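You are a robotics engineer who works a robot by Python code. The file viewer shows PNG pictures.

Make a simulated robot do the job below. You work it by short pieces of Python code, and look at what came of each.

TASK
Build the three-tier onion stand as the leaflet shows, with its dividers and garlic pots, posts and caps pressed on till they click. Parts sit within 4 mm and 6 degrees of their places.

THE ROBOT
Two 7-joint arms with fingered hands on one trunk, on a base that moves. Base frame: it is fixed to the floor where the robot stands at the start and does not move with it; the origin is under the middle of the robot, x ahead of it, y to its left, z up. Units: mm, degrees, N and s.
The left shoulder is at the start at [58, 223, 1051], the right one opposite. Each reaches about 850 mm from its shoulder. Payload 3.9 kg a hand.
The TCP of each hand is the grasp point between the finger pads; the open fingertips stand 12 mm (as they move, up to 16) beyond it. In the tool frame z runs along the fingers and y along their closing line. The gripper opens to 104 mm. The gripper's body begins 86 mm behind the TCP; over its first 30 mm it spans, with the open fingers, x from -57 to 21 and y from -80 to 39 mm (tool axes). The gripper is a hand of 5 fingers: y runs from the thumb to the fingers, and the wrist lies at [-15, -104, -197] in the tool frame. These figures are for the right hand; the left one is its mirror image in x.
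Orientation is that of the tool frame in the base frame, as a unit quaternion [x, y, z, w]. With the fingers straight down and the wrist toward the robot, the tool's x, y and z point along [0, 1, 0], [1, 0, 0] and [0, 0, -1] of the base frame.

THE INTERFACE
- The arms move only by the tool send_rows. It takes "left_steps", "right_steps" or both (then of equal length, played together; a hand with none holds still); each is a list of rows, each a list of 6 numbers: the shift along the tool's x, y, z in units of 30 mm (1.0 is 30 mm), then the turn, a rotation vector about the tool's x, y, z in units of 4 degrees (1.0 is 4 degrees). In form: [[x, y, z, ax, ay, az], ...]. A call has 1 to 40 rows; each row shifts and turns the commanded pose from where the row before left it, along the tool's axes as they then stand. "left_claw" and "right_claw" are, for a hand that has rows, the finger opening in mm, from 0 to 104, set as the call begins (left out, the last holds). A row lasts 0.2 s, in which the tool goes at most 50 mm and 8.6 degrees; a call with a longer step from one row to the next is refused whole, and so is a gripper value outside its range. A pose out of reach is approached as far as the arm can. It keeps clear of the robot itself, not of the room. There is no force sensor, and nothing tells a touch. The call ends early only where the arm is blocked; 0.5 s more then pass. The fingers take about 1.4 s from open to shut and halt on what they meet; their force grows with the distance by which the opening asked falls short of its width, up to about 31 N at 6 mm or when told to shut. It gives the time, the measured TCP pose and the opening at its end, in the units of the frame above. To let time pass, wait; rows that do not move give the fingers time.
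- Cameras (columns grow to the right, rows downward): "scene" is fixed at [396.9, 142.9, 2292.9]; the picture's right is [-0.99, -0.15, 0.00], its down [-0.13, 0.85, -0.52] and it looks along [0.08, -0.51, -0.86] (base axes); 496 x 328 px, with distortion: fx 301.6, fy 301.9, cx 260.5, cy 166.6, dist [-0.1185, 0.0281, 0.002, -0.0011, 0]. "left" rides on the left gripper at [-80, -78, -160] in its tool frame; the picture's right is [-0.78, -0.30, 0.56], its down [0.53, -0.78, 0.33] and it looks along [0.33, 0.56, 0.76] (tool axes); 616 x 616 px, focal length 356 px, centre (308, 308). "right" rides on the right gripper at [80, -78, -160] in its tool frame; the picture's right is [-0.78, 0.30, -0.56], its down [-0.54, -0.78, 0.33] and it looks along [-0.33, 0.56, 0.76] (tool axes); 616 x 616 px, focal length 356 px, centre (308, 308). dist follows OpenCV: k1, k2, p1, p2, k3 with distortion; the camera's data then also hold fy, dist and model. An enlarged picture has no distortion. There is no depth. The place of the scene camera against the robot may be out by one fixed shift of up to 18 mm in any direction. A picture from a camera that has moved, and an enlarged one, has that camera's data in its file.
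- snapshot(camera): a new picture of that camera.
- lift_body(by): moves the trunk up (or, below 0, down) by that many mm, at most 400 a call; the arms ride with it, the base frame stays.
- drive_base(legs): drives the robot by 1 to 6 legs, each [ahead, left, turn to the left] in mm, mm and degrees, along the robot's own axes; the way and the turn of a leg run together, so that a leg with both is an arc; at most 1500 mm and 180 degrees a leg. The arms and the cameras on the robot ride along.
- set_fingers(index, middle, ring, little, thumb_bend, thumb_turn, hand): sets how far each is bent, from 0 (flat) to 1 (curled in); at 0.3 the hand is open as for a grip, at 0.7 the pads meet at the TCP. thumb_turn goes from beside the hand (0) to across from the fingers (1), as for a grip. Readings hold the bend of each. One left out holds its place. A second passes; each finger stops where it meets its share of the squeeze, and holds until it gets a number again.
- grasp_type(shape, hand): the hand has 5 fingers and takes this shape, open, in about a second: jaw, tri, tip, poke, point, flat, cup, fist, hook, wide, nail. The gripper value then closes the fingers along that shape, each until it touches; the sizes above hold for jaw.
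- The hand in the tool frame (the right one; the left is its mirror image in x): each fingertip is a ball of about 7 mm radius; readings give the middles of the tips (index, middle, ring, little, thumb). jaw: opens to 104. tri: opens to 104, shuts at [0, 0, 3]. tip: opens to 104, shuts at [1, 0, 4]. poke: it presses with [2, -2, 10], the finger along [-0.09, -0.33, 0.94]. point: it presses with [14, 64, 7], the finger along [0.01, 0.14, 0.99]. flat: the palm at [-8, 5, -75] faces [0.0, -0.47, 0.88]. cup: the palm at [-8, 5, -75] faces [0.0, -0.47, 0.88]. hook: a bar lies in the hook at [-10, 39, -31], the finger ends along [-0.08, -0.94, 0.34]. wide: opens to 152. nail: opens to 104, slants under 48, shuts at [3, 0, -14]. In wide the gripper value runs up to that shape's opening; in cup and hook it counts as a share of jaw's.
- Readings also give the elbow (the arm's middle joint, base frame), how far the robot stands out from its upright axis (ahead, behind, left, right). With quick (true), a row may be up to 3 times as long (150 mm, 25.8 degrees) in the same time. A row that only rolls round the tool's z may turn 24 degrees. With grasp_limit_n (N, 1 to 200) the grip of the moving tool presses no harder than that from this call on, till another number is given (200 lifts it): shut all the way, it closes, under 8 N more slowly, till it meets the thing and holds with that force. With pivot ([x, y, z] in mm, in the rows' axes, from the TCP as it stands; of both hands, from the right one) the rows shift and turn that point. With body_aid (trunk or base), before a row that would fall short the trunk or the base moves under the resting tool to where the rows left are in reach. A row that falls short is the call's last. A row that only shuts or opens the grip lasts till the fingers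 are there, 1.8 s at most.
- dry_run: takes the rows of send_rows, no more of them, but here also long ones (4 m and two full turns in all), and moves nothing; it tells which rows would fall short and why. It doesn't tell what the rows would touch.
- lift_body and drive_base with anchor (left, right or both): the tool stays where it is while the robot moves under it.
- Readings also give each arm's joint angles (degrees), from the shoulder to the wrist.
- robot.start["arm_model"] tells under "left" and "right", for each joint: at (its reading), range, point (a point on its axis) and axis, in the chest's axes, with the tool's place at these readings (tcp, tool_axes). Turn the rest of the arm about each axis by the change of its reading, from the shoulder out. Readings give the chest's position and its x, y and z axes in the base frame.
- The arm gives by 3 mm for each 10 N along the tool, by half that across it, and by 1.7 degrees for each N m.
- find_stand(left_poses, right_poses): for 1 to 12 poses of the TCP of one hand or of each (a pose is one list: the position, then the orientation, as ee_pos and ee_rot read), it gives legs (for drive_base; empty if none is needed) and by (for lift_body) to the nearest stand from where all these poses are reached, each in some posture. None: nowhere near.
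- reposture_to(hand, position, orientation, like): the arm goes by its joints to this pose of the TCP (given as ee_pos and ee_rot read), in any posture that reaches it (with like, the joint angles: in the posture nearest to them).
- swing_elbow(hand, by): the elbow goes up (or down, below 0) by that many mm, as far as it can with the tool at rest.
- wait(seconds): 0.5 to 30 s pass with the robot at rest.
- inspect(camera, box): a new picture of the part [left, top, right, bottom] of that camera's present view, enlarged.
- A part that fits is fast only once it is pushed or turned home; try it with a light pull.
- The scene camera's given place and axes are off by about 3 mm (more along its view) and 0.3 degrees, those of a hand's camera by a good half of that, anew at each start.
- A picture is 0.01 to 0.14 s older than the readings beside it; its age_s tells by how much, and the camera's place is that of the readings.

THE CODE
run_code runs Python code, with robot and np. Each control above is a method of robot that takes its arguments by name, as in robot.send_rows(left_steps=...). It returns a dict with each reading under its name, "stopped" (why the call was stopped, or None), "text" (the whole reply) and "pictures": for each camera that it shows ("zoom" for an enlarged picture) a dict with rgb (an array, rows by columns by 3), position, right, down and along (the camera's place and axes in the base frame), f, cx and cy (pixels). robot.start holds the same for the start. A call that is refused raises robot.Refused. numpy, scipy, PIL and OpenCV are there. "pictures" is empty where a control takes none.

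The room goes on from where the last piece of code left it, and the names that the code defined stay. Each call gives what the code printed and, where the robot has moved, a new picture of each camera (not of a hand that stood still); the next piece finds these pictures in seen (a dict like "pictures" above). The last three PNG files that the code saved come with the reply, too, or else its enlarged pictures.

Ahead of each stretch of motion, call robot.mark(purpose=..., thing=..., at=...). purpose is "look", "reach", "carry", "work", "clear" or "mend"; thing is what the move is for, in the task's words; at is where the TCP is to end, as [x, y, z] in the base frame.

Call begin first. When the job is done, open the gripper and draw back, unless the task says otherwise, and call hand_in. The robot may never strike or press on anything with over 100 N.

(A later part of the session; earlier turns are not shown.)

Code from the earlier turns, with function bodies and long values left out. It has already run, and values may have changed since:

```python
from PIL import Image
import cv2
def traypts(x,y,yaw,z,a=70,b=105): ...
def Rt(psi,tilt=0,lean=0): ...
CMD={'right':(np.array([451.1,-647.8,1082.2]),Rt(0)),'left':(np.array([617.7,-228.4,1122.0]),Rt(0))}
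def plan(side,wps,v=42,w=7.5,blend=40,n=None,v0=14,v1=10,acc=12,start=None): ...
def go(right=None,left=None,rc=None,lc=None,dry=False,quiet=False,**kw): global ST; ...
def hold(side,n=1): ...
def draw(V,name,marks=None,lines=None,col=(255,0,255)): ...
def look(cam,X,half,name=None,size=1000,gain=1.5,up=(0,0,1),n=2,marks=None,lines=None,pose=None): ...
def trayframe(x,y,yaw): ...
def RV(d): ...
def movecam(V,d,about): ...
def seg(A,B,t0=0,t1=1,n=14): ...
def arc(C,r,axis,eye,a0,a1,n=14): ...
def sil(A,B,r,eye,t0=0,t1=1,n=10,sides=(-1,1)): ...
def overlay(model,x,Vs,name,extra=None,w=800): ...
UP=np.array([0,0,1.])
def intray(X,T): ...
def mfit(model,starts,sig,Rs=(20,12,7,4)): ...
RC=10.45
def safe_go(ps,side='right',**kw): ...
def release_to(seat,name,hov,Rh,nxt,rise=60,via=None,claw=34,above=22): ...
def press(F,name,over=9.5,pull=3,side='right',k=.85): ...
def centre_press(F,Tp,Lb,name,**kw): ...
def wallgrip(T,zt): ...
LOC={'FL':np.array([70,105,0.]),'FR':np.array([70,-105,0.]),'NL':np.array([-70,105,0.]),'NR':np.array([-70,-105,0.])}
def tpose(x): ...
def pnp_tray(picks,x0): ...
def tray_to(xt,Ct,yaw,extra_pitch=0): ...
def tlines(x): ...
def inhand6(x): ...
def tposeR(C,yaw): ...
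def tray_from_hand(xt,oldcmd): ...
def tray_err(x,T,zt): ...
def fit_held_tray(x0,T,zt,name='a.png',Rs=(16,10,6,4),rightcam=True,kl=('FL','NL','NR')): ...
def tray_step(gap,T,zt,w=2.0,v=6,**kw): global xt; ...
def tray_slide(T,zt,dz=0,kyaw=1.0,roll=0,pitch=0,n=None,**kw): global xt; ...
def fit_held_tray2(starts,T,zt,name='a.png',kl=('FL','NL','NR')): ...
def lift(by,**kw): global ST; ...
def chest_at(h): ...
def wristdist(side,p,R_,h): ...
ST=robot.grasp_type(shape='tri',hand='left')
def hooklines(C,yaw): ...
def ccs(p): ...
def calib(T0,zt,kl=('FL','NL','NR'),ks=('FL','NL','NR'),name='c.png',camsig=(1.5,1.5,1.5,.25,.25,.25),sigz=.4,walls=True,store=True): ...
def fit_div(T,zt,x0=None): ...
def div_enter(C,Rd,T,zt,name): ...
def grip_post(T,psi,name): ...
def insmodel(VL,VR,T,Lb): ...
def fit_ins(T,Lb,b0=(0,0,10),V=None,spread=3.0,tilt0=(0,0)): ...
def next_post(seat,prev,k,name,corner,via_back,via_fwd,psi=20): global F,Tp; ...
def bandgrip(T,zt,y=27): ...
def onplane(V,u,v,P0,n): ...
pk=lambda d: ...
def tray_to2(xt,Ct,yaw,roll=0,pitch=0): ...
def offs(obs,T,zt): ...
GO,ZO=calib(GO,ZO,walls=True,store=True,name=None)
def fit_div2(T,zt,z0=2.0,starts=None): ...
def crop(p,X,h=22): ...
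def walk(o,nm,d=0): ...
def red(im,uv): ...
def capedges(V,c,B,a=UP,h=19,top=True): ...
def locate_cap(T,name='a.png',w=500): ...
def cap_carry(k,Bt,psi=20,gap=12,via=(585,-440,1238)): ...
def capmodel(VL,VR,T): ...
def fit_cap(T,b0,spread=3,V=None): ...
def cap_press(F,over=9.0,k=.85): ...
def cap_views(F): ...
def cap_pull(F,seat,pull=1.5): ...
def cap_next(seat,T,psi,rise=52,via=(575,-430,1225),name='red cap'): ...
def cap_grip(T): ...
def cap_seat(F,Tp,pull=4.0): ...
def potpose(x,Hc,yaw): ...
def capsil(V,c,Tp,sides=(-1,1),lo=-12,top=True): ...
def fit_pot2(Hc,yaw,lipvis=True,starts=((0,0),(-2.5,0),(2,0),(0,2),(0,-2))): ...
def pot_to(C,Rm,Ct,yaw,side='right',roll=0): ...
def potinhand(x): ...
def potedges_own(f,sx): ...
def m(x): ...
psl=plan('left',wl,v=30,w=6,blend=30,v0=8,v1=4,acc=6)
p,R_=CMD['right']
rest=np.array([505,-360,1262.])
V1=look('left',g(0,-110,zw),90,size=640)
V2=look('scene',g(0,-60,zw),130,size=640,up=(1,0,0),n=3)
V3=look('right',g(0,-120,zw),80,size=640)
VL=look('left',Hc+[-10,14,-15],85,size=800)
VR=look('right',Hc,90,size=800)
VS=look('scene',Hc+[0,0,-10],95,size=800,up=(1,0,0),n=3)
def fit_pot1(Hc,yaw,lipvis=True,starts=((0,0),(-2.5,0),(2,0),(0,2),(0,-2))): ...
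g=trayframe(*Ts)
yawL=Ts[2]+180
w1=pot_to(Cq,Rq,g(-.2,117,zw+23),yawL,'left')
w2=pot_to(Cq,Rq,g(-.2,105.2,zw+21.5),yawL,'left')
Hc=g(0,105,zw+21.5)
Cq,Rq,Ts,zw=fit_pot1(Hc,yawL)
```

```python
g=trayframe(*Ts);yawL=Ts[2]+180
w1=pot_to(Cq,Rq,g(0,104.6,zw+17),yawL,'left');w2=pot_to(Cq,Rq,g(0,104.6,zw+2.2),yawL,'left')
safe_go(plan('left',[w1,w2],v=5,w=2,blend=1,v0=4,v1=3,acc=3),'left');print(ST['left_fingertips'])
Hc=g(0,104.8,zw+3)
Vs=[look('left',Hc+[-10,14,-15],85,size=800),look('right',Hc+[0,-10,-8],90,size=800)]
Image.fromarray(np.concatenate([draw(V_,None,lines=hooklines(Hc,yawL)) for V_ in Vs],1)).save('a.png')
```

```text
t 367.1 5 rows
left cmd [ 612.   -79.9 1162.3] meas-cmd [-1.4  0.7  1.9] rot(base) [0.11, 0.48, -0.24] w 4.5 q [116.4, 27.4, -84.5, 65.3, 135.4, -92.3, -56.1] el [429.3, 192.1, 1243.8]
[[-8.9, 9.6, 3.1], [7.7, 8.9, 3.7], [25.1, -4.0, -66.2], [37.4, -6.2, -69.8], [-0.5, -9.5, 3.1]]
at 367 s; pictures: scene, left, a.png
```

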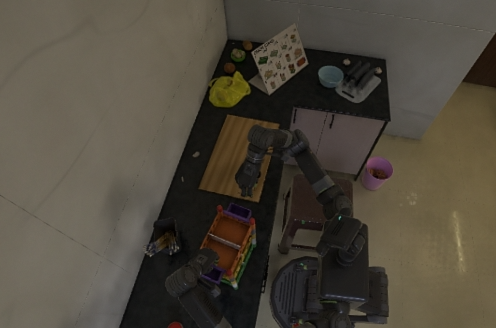

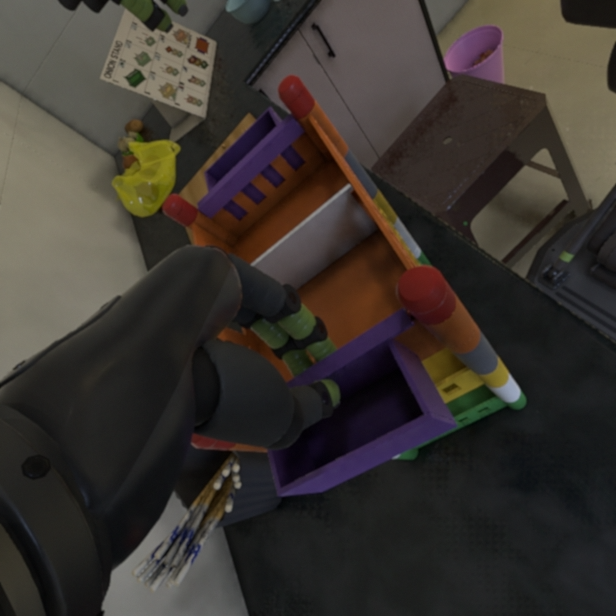

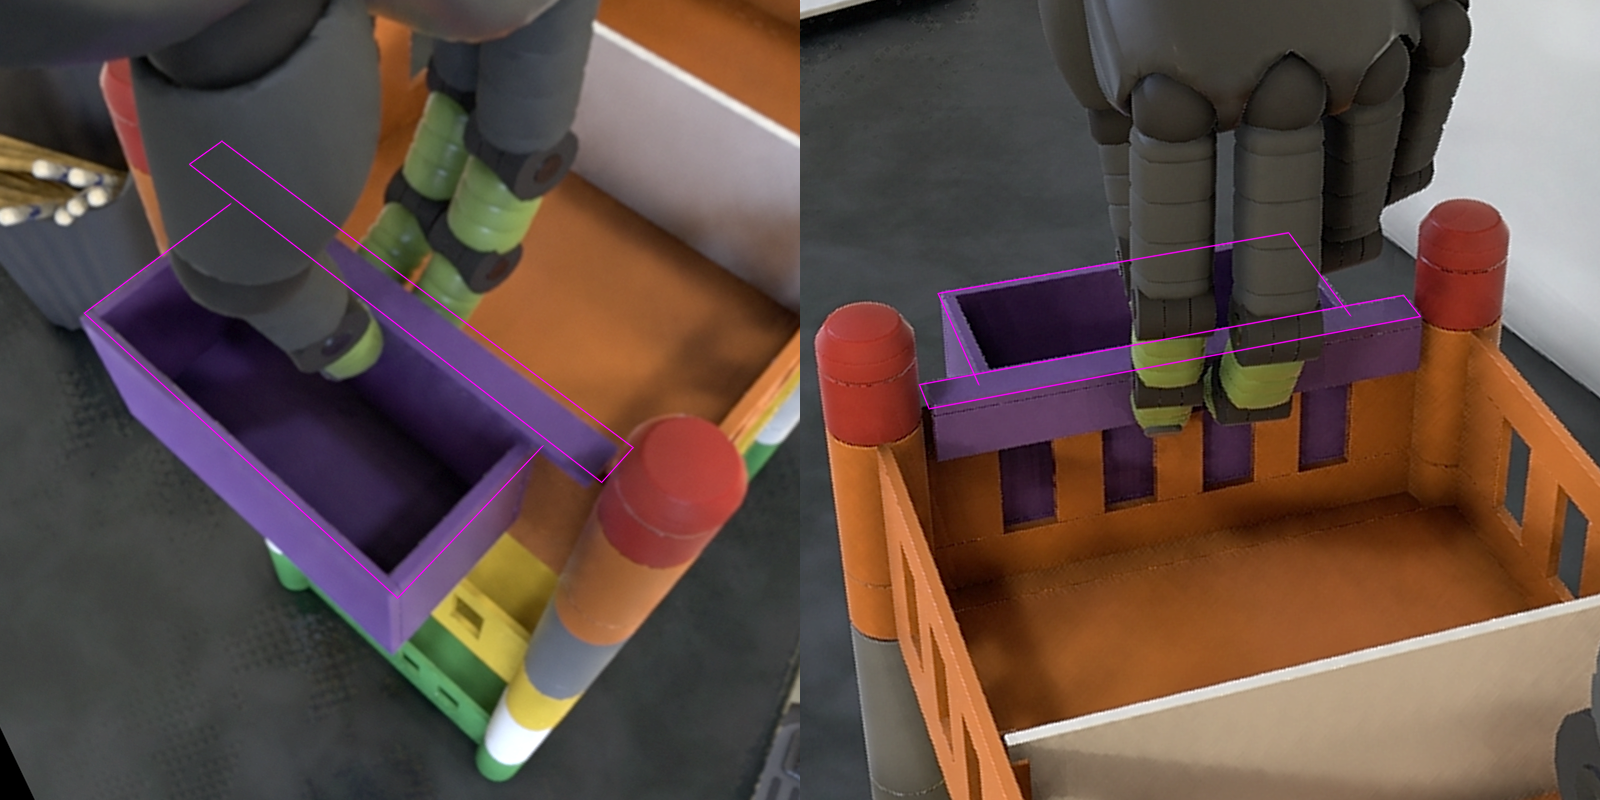

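```python
pl,Rl=CMD['left'];restL=np.array([545,170,1190.]);restR=np.array([440,-520,1170.])
psl=plan('left',[(pl+[0,0,62],Rl),(np.array([600,40,1225.]),Rt(-92,14)),(restL,Rt(-68,34))],v=32,blend=[26,40],v0=9,v1=8,acc=9)
psr=plan('right',[(restR,Rt(52,32))],n=len(psl),v0=6,v1=6)
r=go(left=psl,right=psr,dry=True)
if 'short' not in r['text']:
    robot.mark(purpose='clear',thing='garlic pot',at=restL.tolist())
    go(left=hold('left'),lc=28,quiet=True)
    go(left=psl,right=psr,rc=50)
    V1=look('scene',g(0,0,zw-40),200,'a.png',size=1000,up=(1,0,0),n=3)
    V2=look('left',g(0,0,1030),210,size=900);V3=look('right',g(0,0,1030),210,size=900)
    Image.fromarray(np.concatenate([draw(V_,None) for V_ in (V2,V3)],1)).save('b.png')
```

```text
13 rows: every row is in reach
left fingertips at the last pose, as now bent (base frame): [[540.0, 158.0, 1194.0], [556.0, 165.0, 1193.0], [553.0, 217.0, 1244.0], [562.0, 225.0, 1246.0], [542.0, 177.0, 1183.0]]
right fingertips at the last pose, as now bent (base frame): [[444.0, -499.0, 1177.0], [458.0, -510.0, 1177.0], [437.0, -562.0, 1213.0], [443.0, -573.0, 1219.0], [429.0, -533.0, 1156.0]]
t 372.4 13 rows
right cmd [ 440. -520. 1170.] meas-cmd [-0.5  1.1  0. ] rot(base) [-0.16, 0.09, -0.23] w 48.7 q [97.7, 106.8, -61.4, 113.7, 146.6, -64.4, -40.3] el [70.8, -707.0, 1133.6]
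left cmd [ 545.  170. 1190.] meas-cmd [-0.3 -0.7  1.5] rot(base) [0.14, -0.12, -0.01] w 27.4 q [109.0, 80.5, -75.3, 88.3, 149.1, -74.8, -51.3] el [217.3, 380.7, 1149.4]
at 372 s; pictures: scene, right, left, a.png, b.png
```

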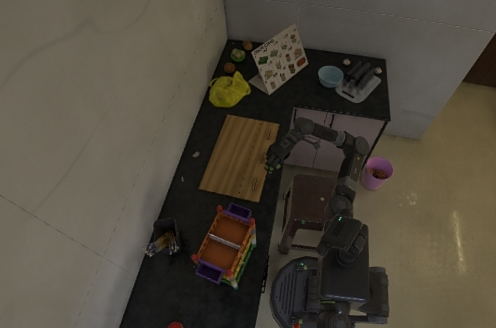

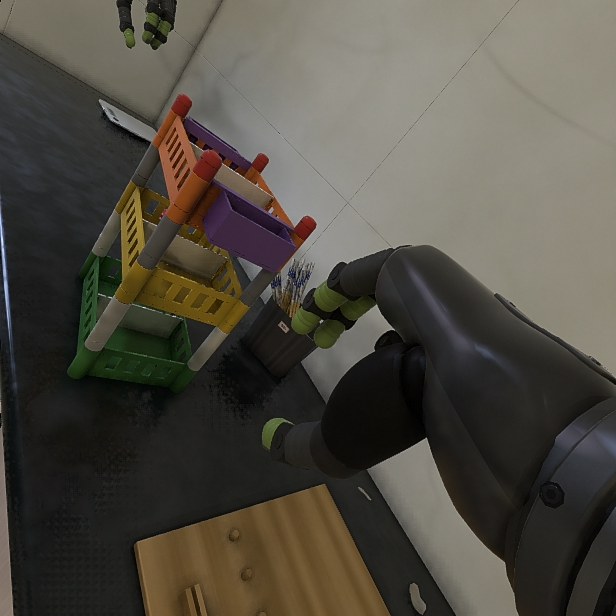

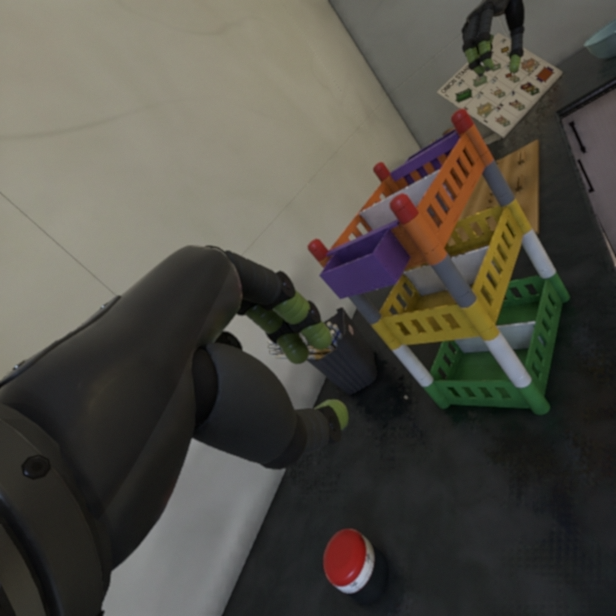

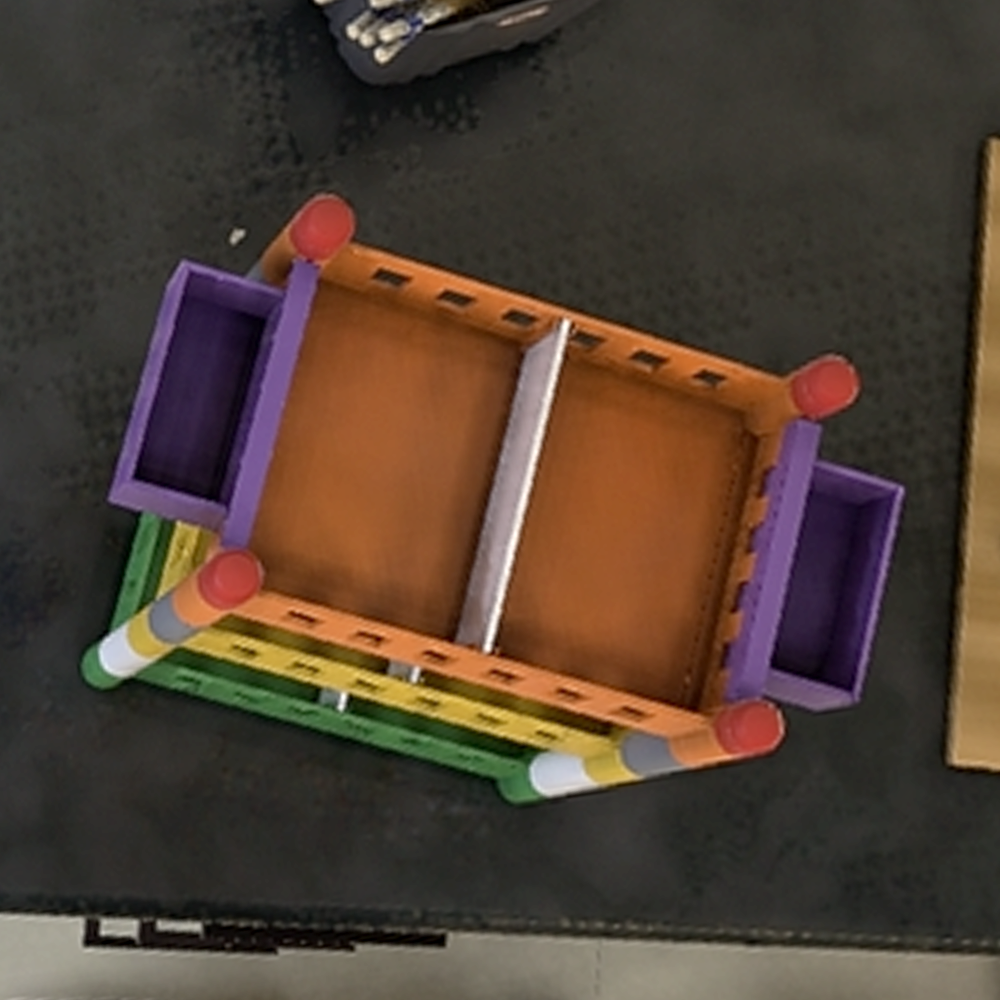

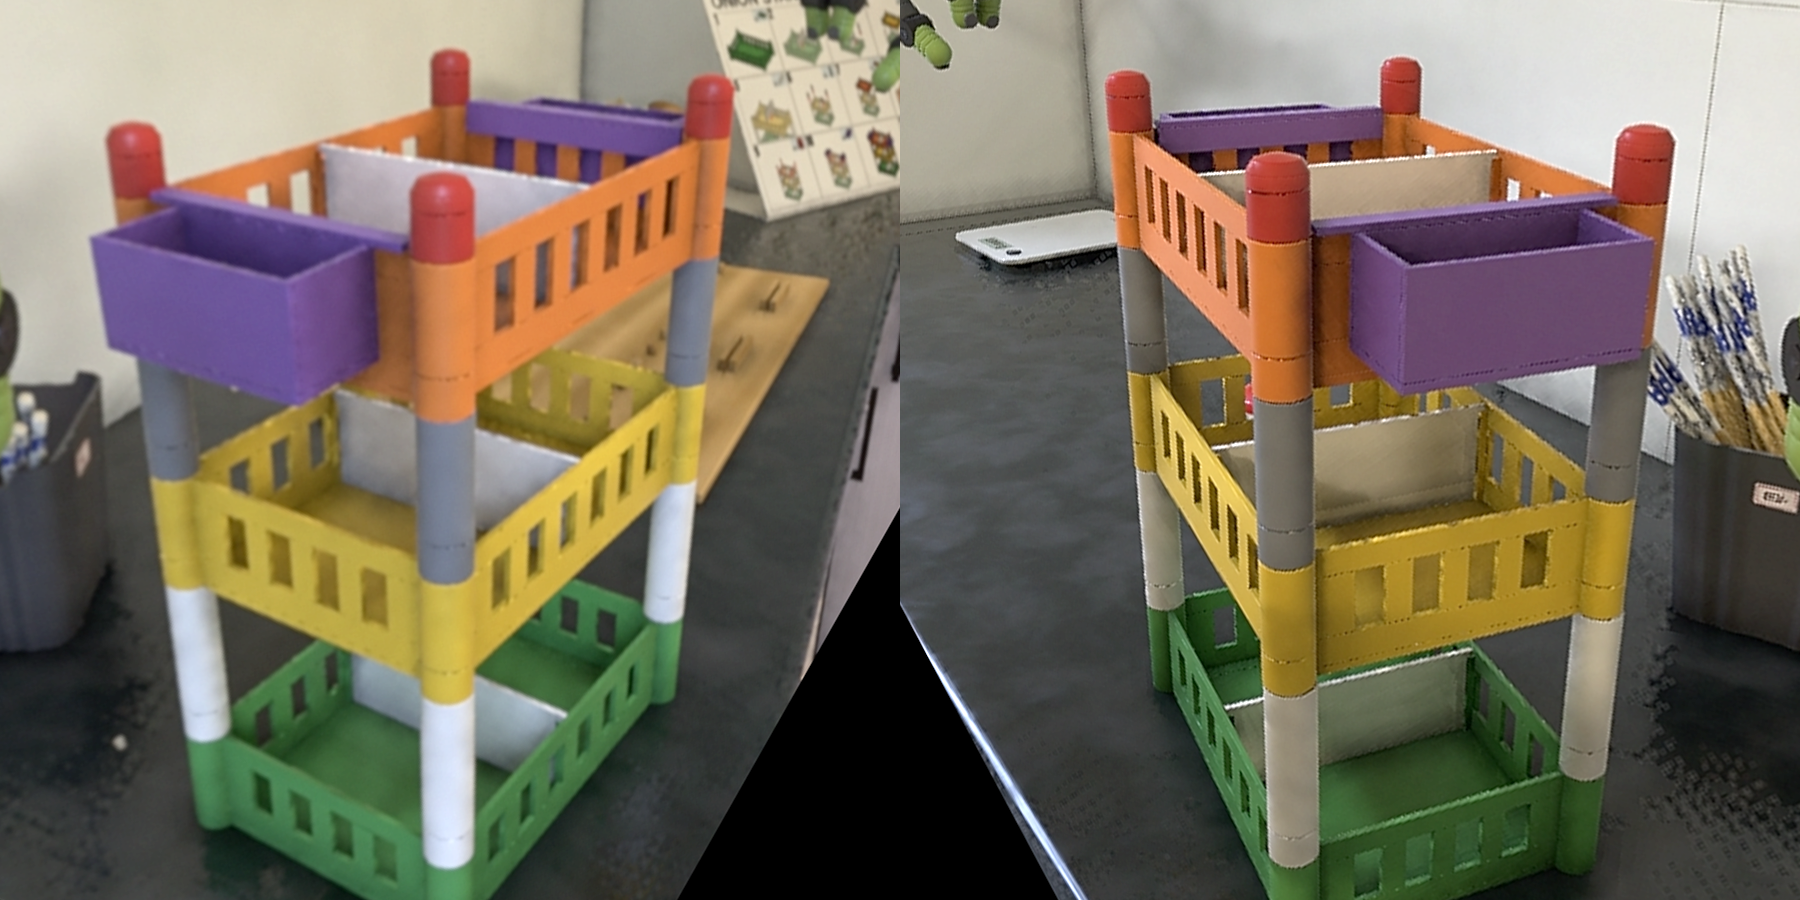

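```python
g=trayframe(*Ts);zs=[zw,zw-54,zw-54-65,zw-54-65-54,849.5+54]
rows=[]
for cam,k in(('left','FL'),('left','NL'),('right','NR'),('right','FR')):
    r_=[]
    for z in zs:
        try:r_.append(draw(look(cam,g(*LOC[k][:2],z),19,size=280,n=2),None))
        except Exception as e:r_.append(np.zeros((280,280,3),np.uint8))
    rows.append(np.concatenate(r_,1))
Image.fromarray(np.concatenate(rows,0)).save('b.png')
# pots
def fit_final(sy,cam):
    Hc=g(0,105*sy,zw+2.6);yaw=Ts[2]+(180 if sy>0 else 0);sx=-1 if sy>0 else 1;pts=traypts(*Ts,zw+14)
    V=look(cam,Hc+[0,12*sy,-15],90,size=900);VS=look('scene',Hc+[0,15*sy,-10],95,size=800,up=(1,0,0),n=3);VS['sig']=1.8
    ks=('FL','NL') if sy>0 else('FR','NR')
    def m(x):
        C,Rm=potpose(x[:6],Hc,yaw);f=lambda *v:C+Rm@np.array(v,float);c=movecam(V,np.r_[x[6:9],0,0,x[9]],Hc);cs=movecam(VS,np.r_[x[10:12],0,0,0,0],Hc)
        E=[(V,c,l) for l in(seg(f(-42,-45.8,-3),f(42,-45.8,-3)),seg(f(-42,-45.8,-46),f(42,-45.8,-46)),seg(f(-44.7*sx,-43,-46),f(-44.7*sx,-8,-46),n=8),seg(f(44.7*sx,-45.8,-6),f(44.7*sx,-45.8,-43),n=8),seg(f(-44.7*sx,-2.4,-8),f(-44.7*sx,-2.4,-43),n=8),seg(f(-50,4.8,0),f(50,4.8,0)),seg(f(44.7*sx,-43,-3),f(44.7*sx,-15,-3),n=6))]
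        for k in ks:E+=capsil(V,c,pts[k])+[(VS,cs,l) for l in [arc(pts[k]+8*UP,RC,UP,VS['position'],100,260,10)]]
        E+=[(VS,cs,l) for l in(seg(f(44.7*sx,-43,-3),f(44.7*sx,-8,-3),n=8),seg(f(-42,-45.8,-3),f(42,-45.8,-3)),seg(f(-50,4.8,0),f(50,4.8,0)))]
        return E
    x,cv_=mfit(m,[np.r_[0,0,0,r_,0,0,cx,cy,0,0,0,0] for r_ in(0,2) for cx,cy in((0,0),(2.5,0),(-2.5,0),(0,2.5),(0,-2.5))],[3,3,3,4,3,3,4,4,3,.3,1.5,1.5],Rs=(20,12,7,4))
    print('pot',sy,'offset mm',x[:3].round(1),'roll,pitch,yaw',x[3:6].round(1),'cam',x[6:].round(1))
    overlay(m,x,[V,VS],'t.png',w=480);return np.array(Image.open('t.png'))
A=[fit_final(1,'left'),fit_final(-1,'right')];Image.fromarray(np.concatenate(A,1)).save('a.png')
```

```text
scores [1152, 1152, 1152, 1152, 1152, 1152, 1151, 1151, 1151, 1151]
fit: edges found 95%, median 1.0 px
pot 1 offset mm [ 0.9 -0.4 -1.7] roll,pitch,yaw [ 0.6 -0.1  0.2] cam [-2.   1.9 -0.1 -0.3 -0.3 -0.2]
scores [1367, 1367, 1365, 1365, 1365, 1365, 1364, 1364, 1363, 1363]
fit: edges found 98%, median 0.6 px
pot -1 offset mm [-1.  -0.1  0.8] roll,pitch,yaw [0.5 0.  0.1] cam [-3.1 -1.2  1.8  0.6  0.   0.3]
at 372 s; pictures: b.png, t.png, a.png
```

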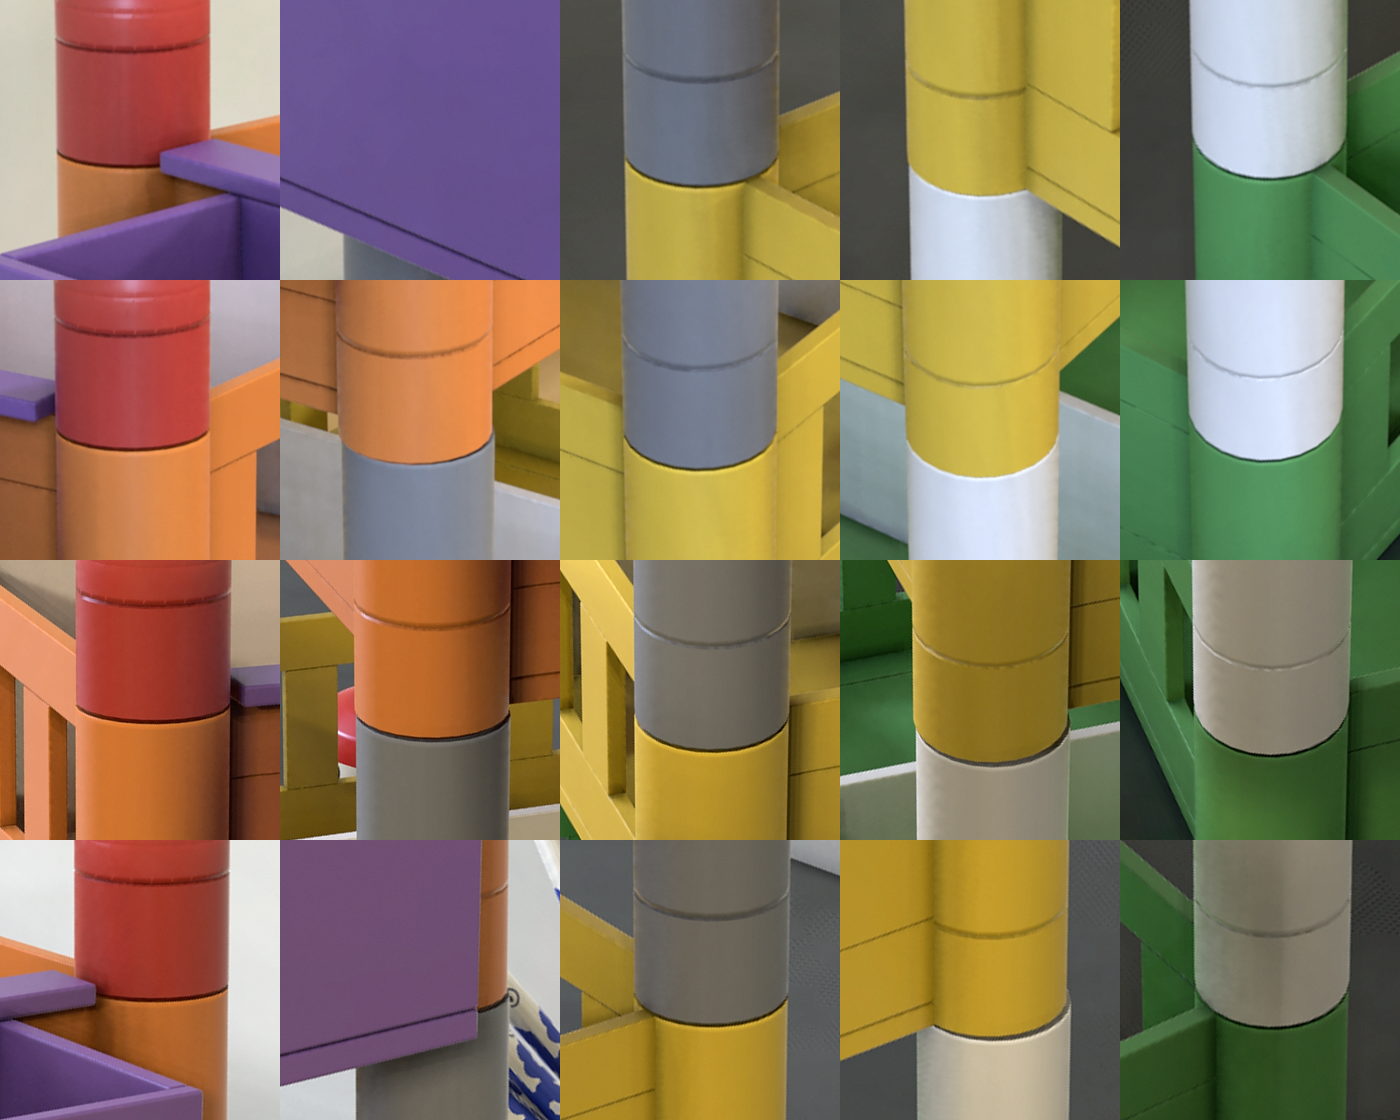

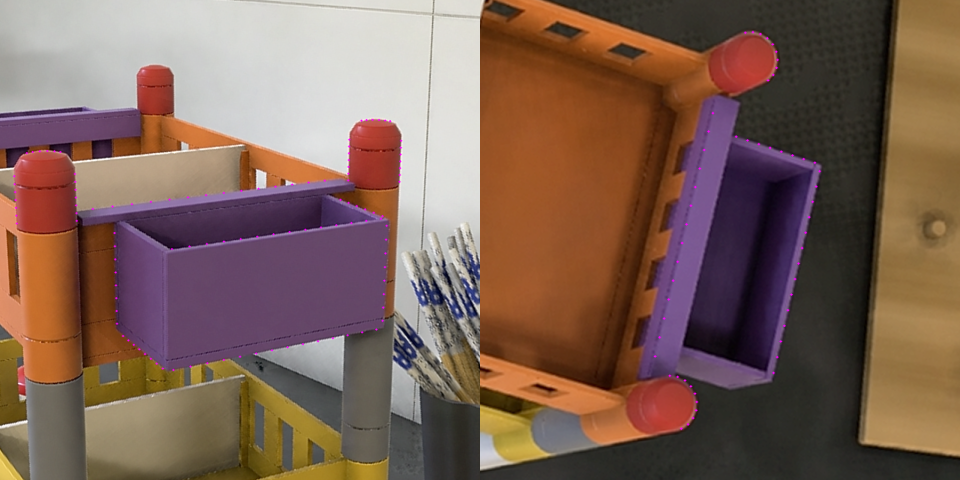

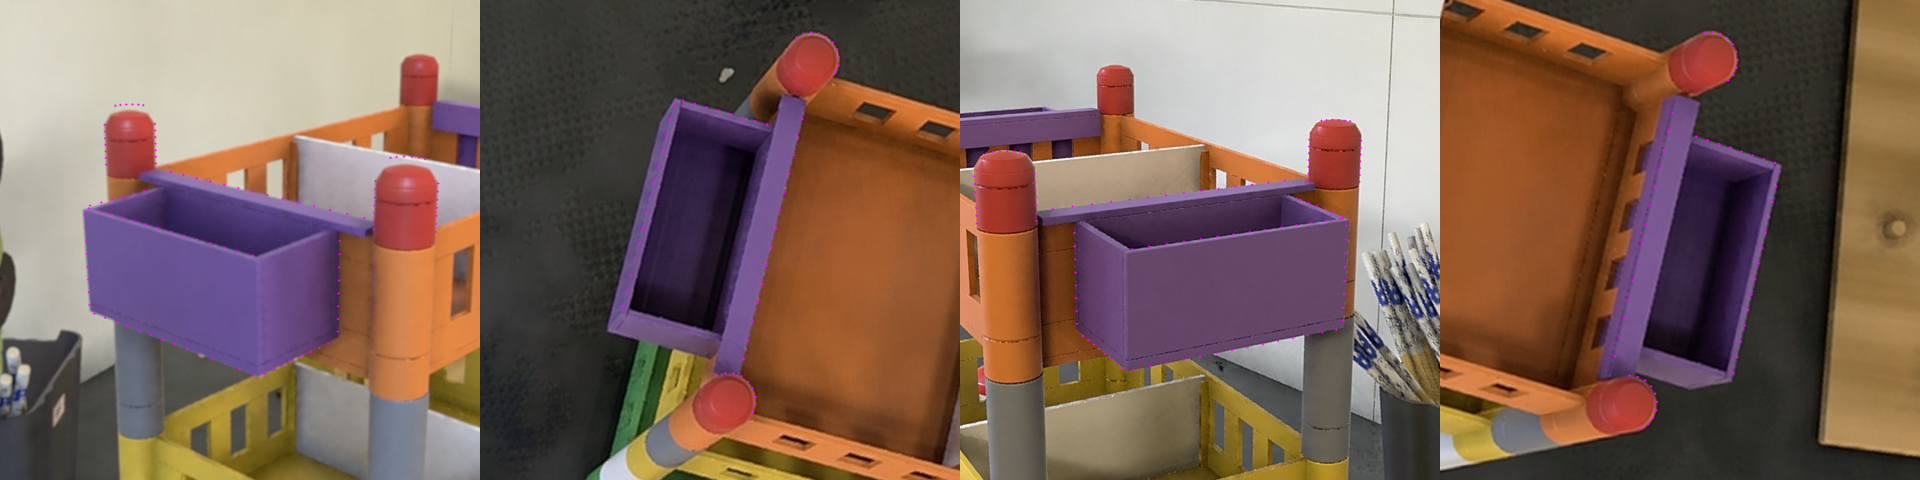

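```python
row=[draw(look('right',g(66,0,z-18),38,size=420),None) for z in(zw,zw-119,849.5+54)]+[draw(look('scene',g(-64,0,zw-5),20,size=420,up=(1,0,0),n=3),None)]
Image.fromarray(np.concatenate(row,1)).save('b.png')
now=robot.snapshot(camera='scene')['pictures']['scene']['rgb']
up=lambda im:cv2.resize(np.clip(im[20:328,120:420]*1.6,0,255).astype(np.uint8),(900,924),interpolation=cv2.INTER_CUBIC)
Image.fromarray(np.concatenate([up(robot.start['pictures']['scene']['rgb']),up(now)],1)).save('a.png')
```

```text
at 372 s; pictures: b.png, a.png
```

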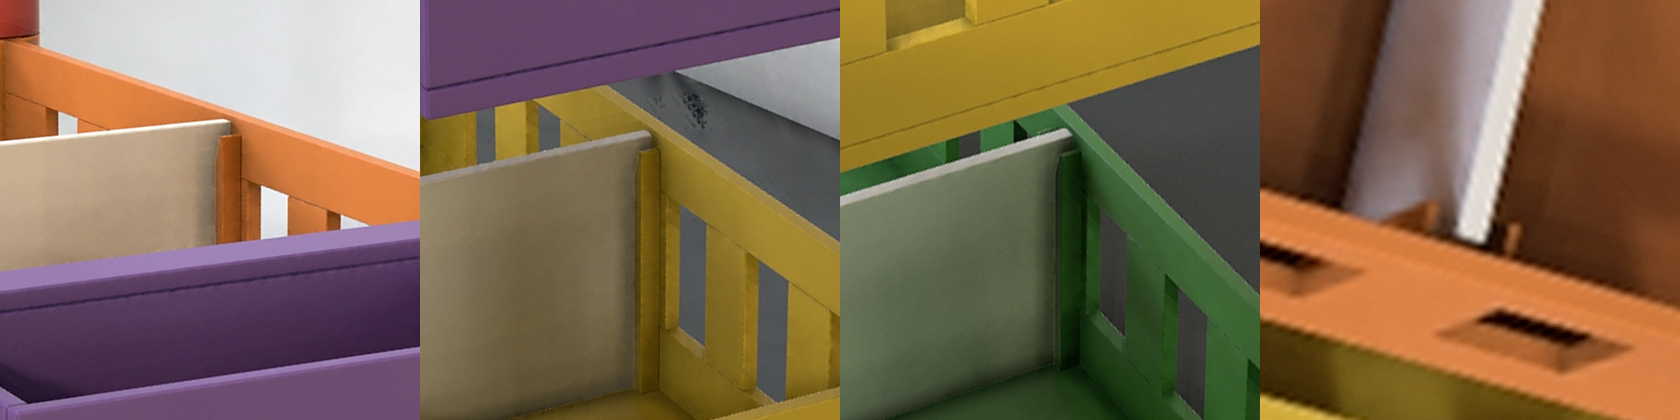

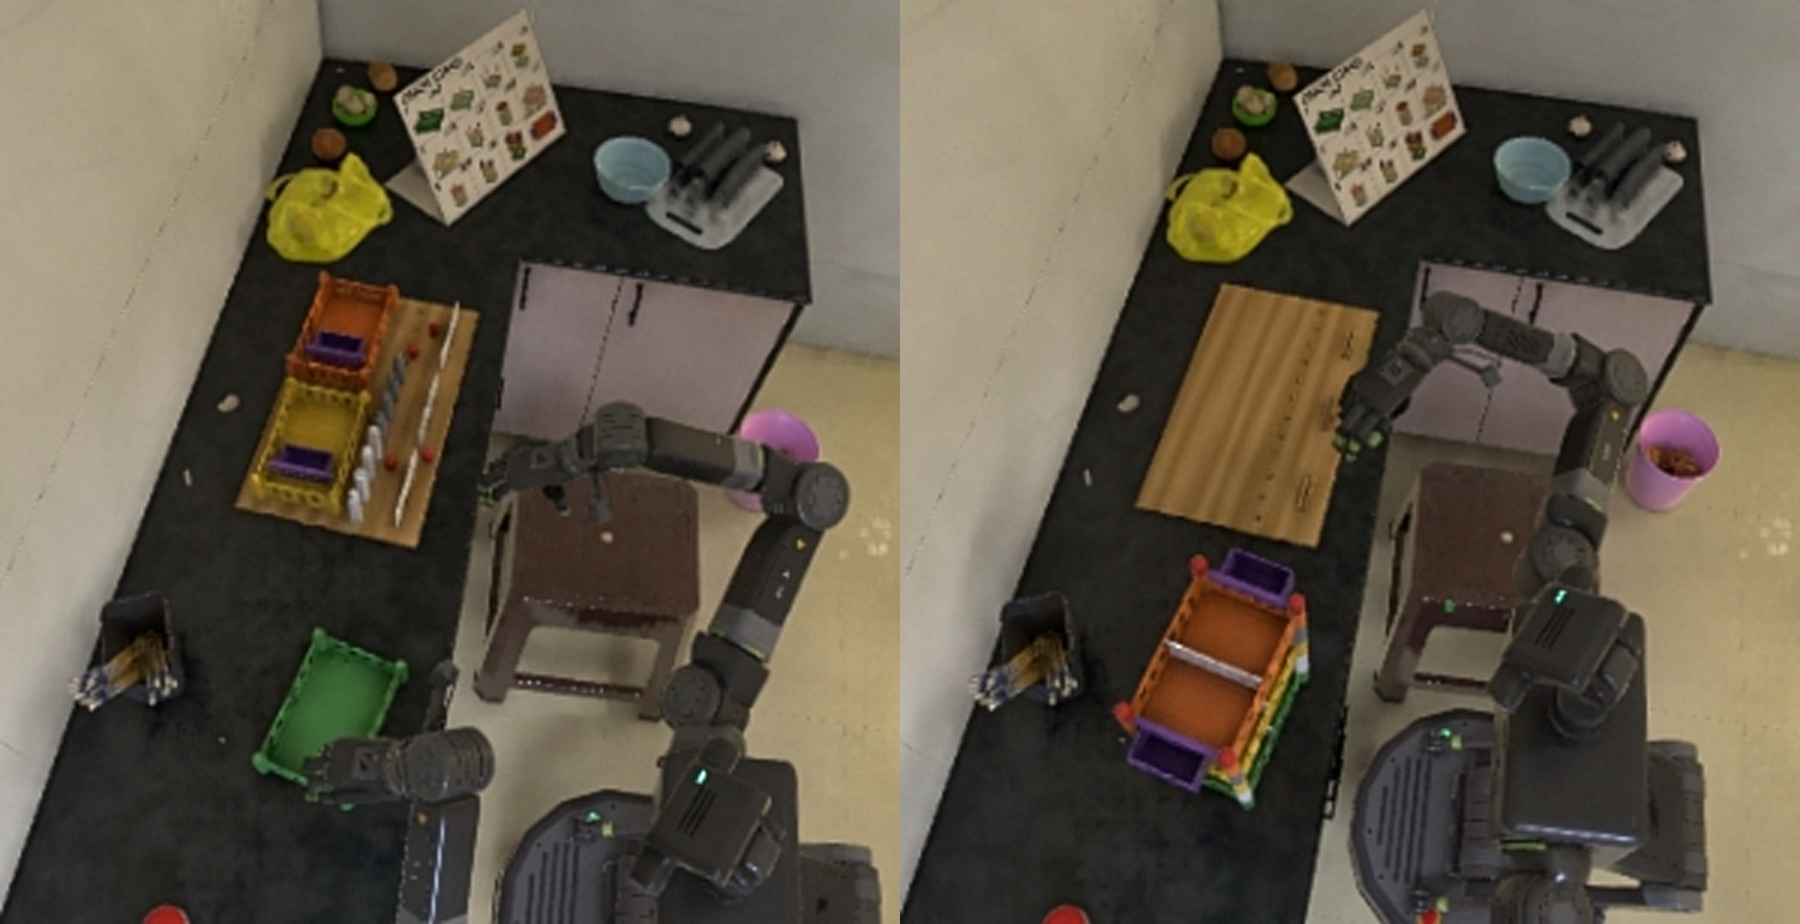

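Request:
hand_in()

```text
Handed in.
```

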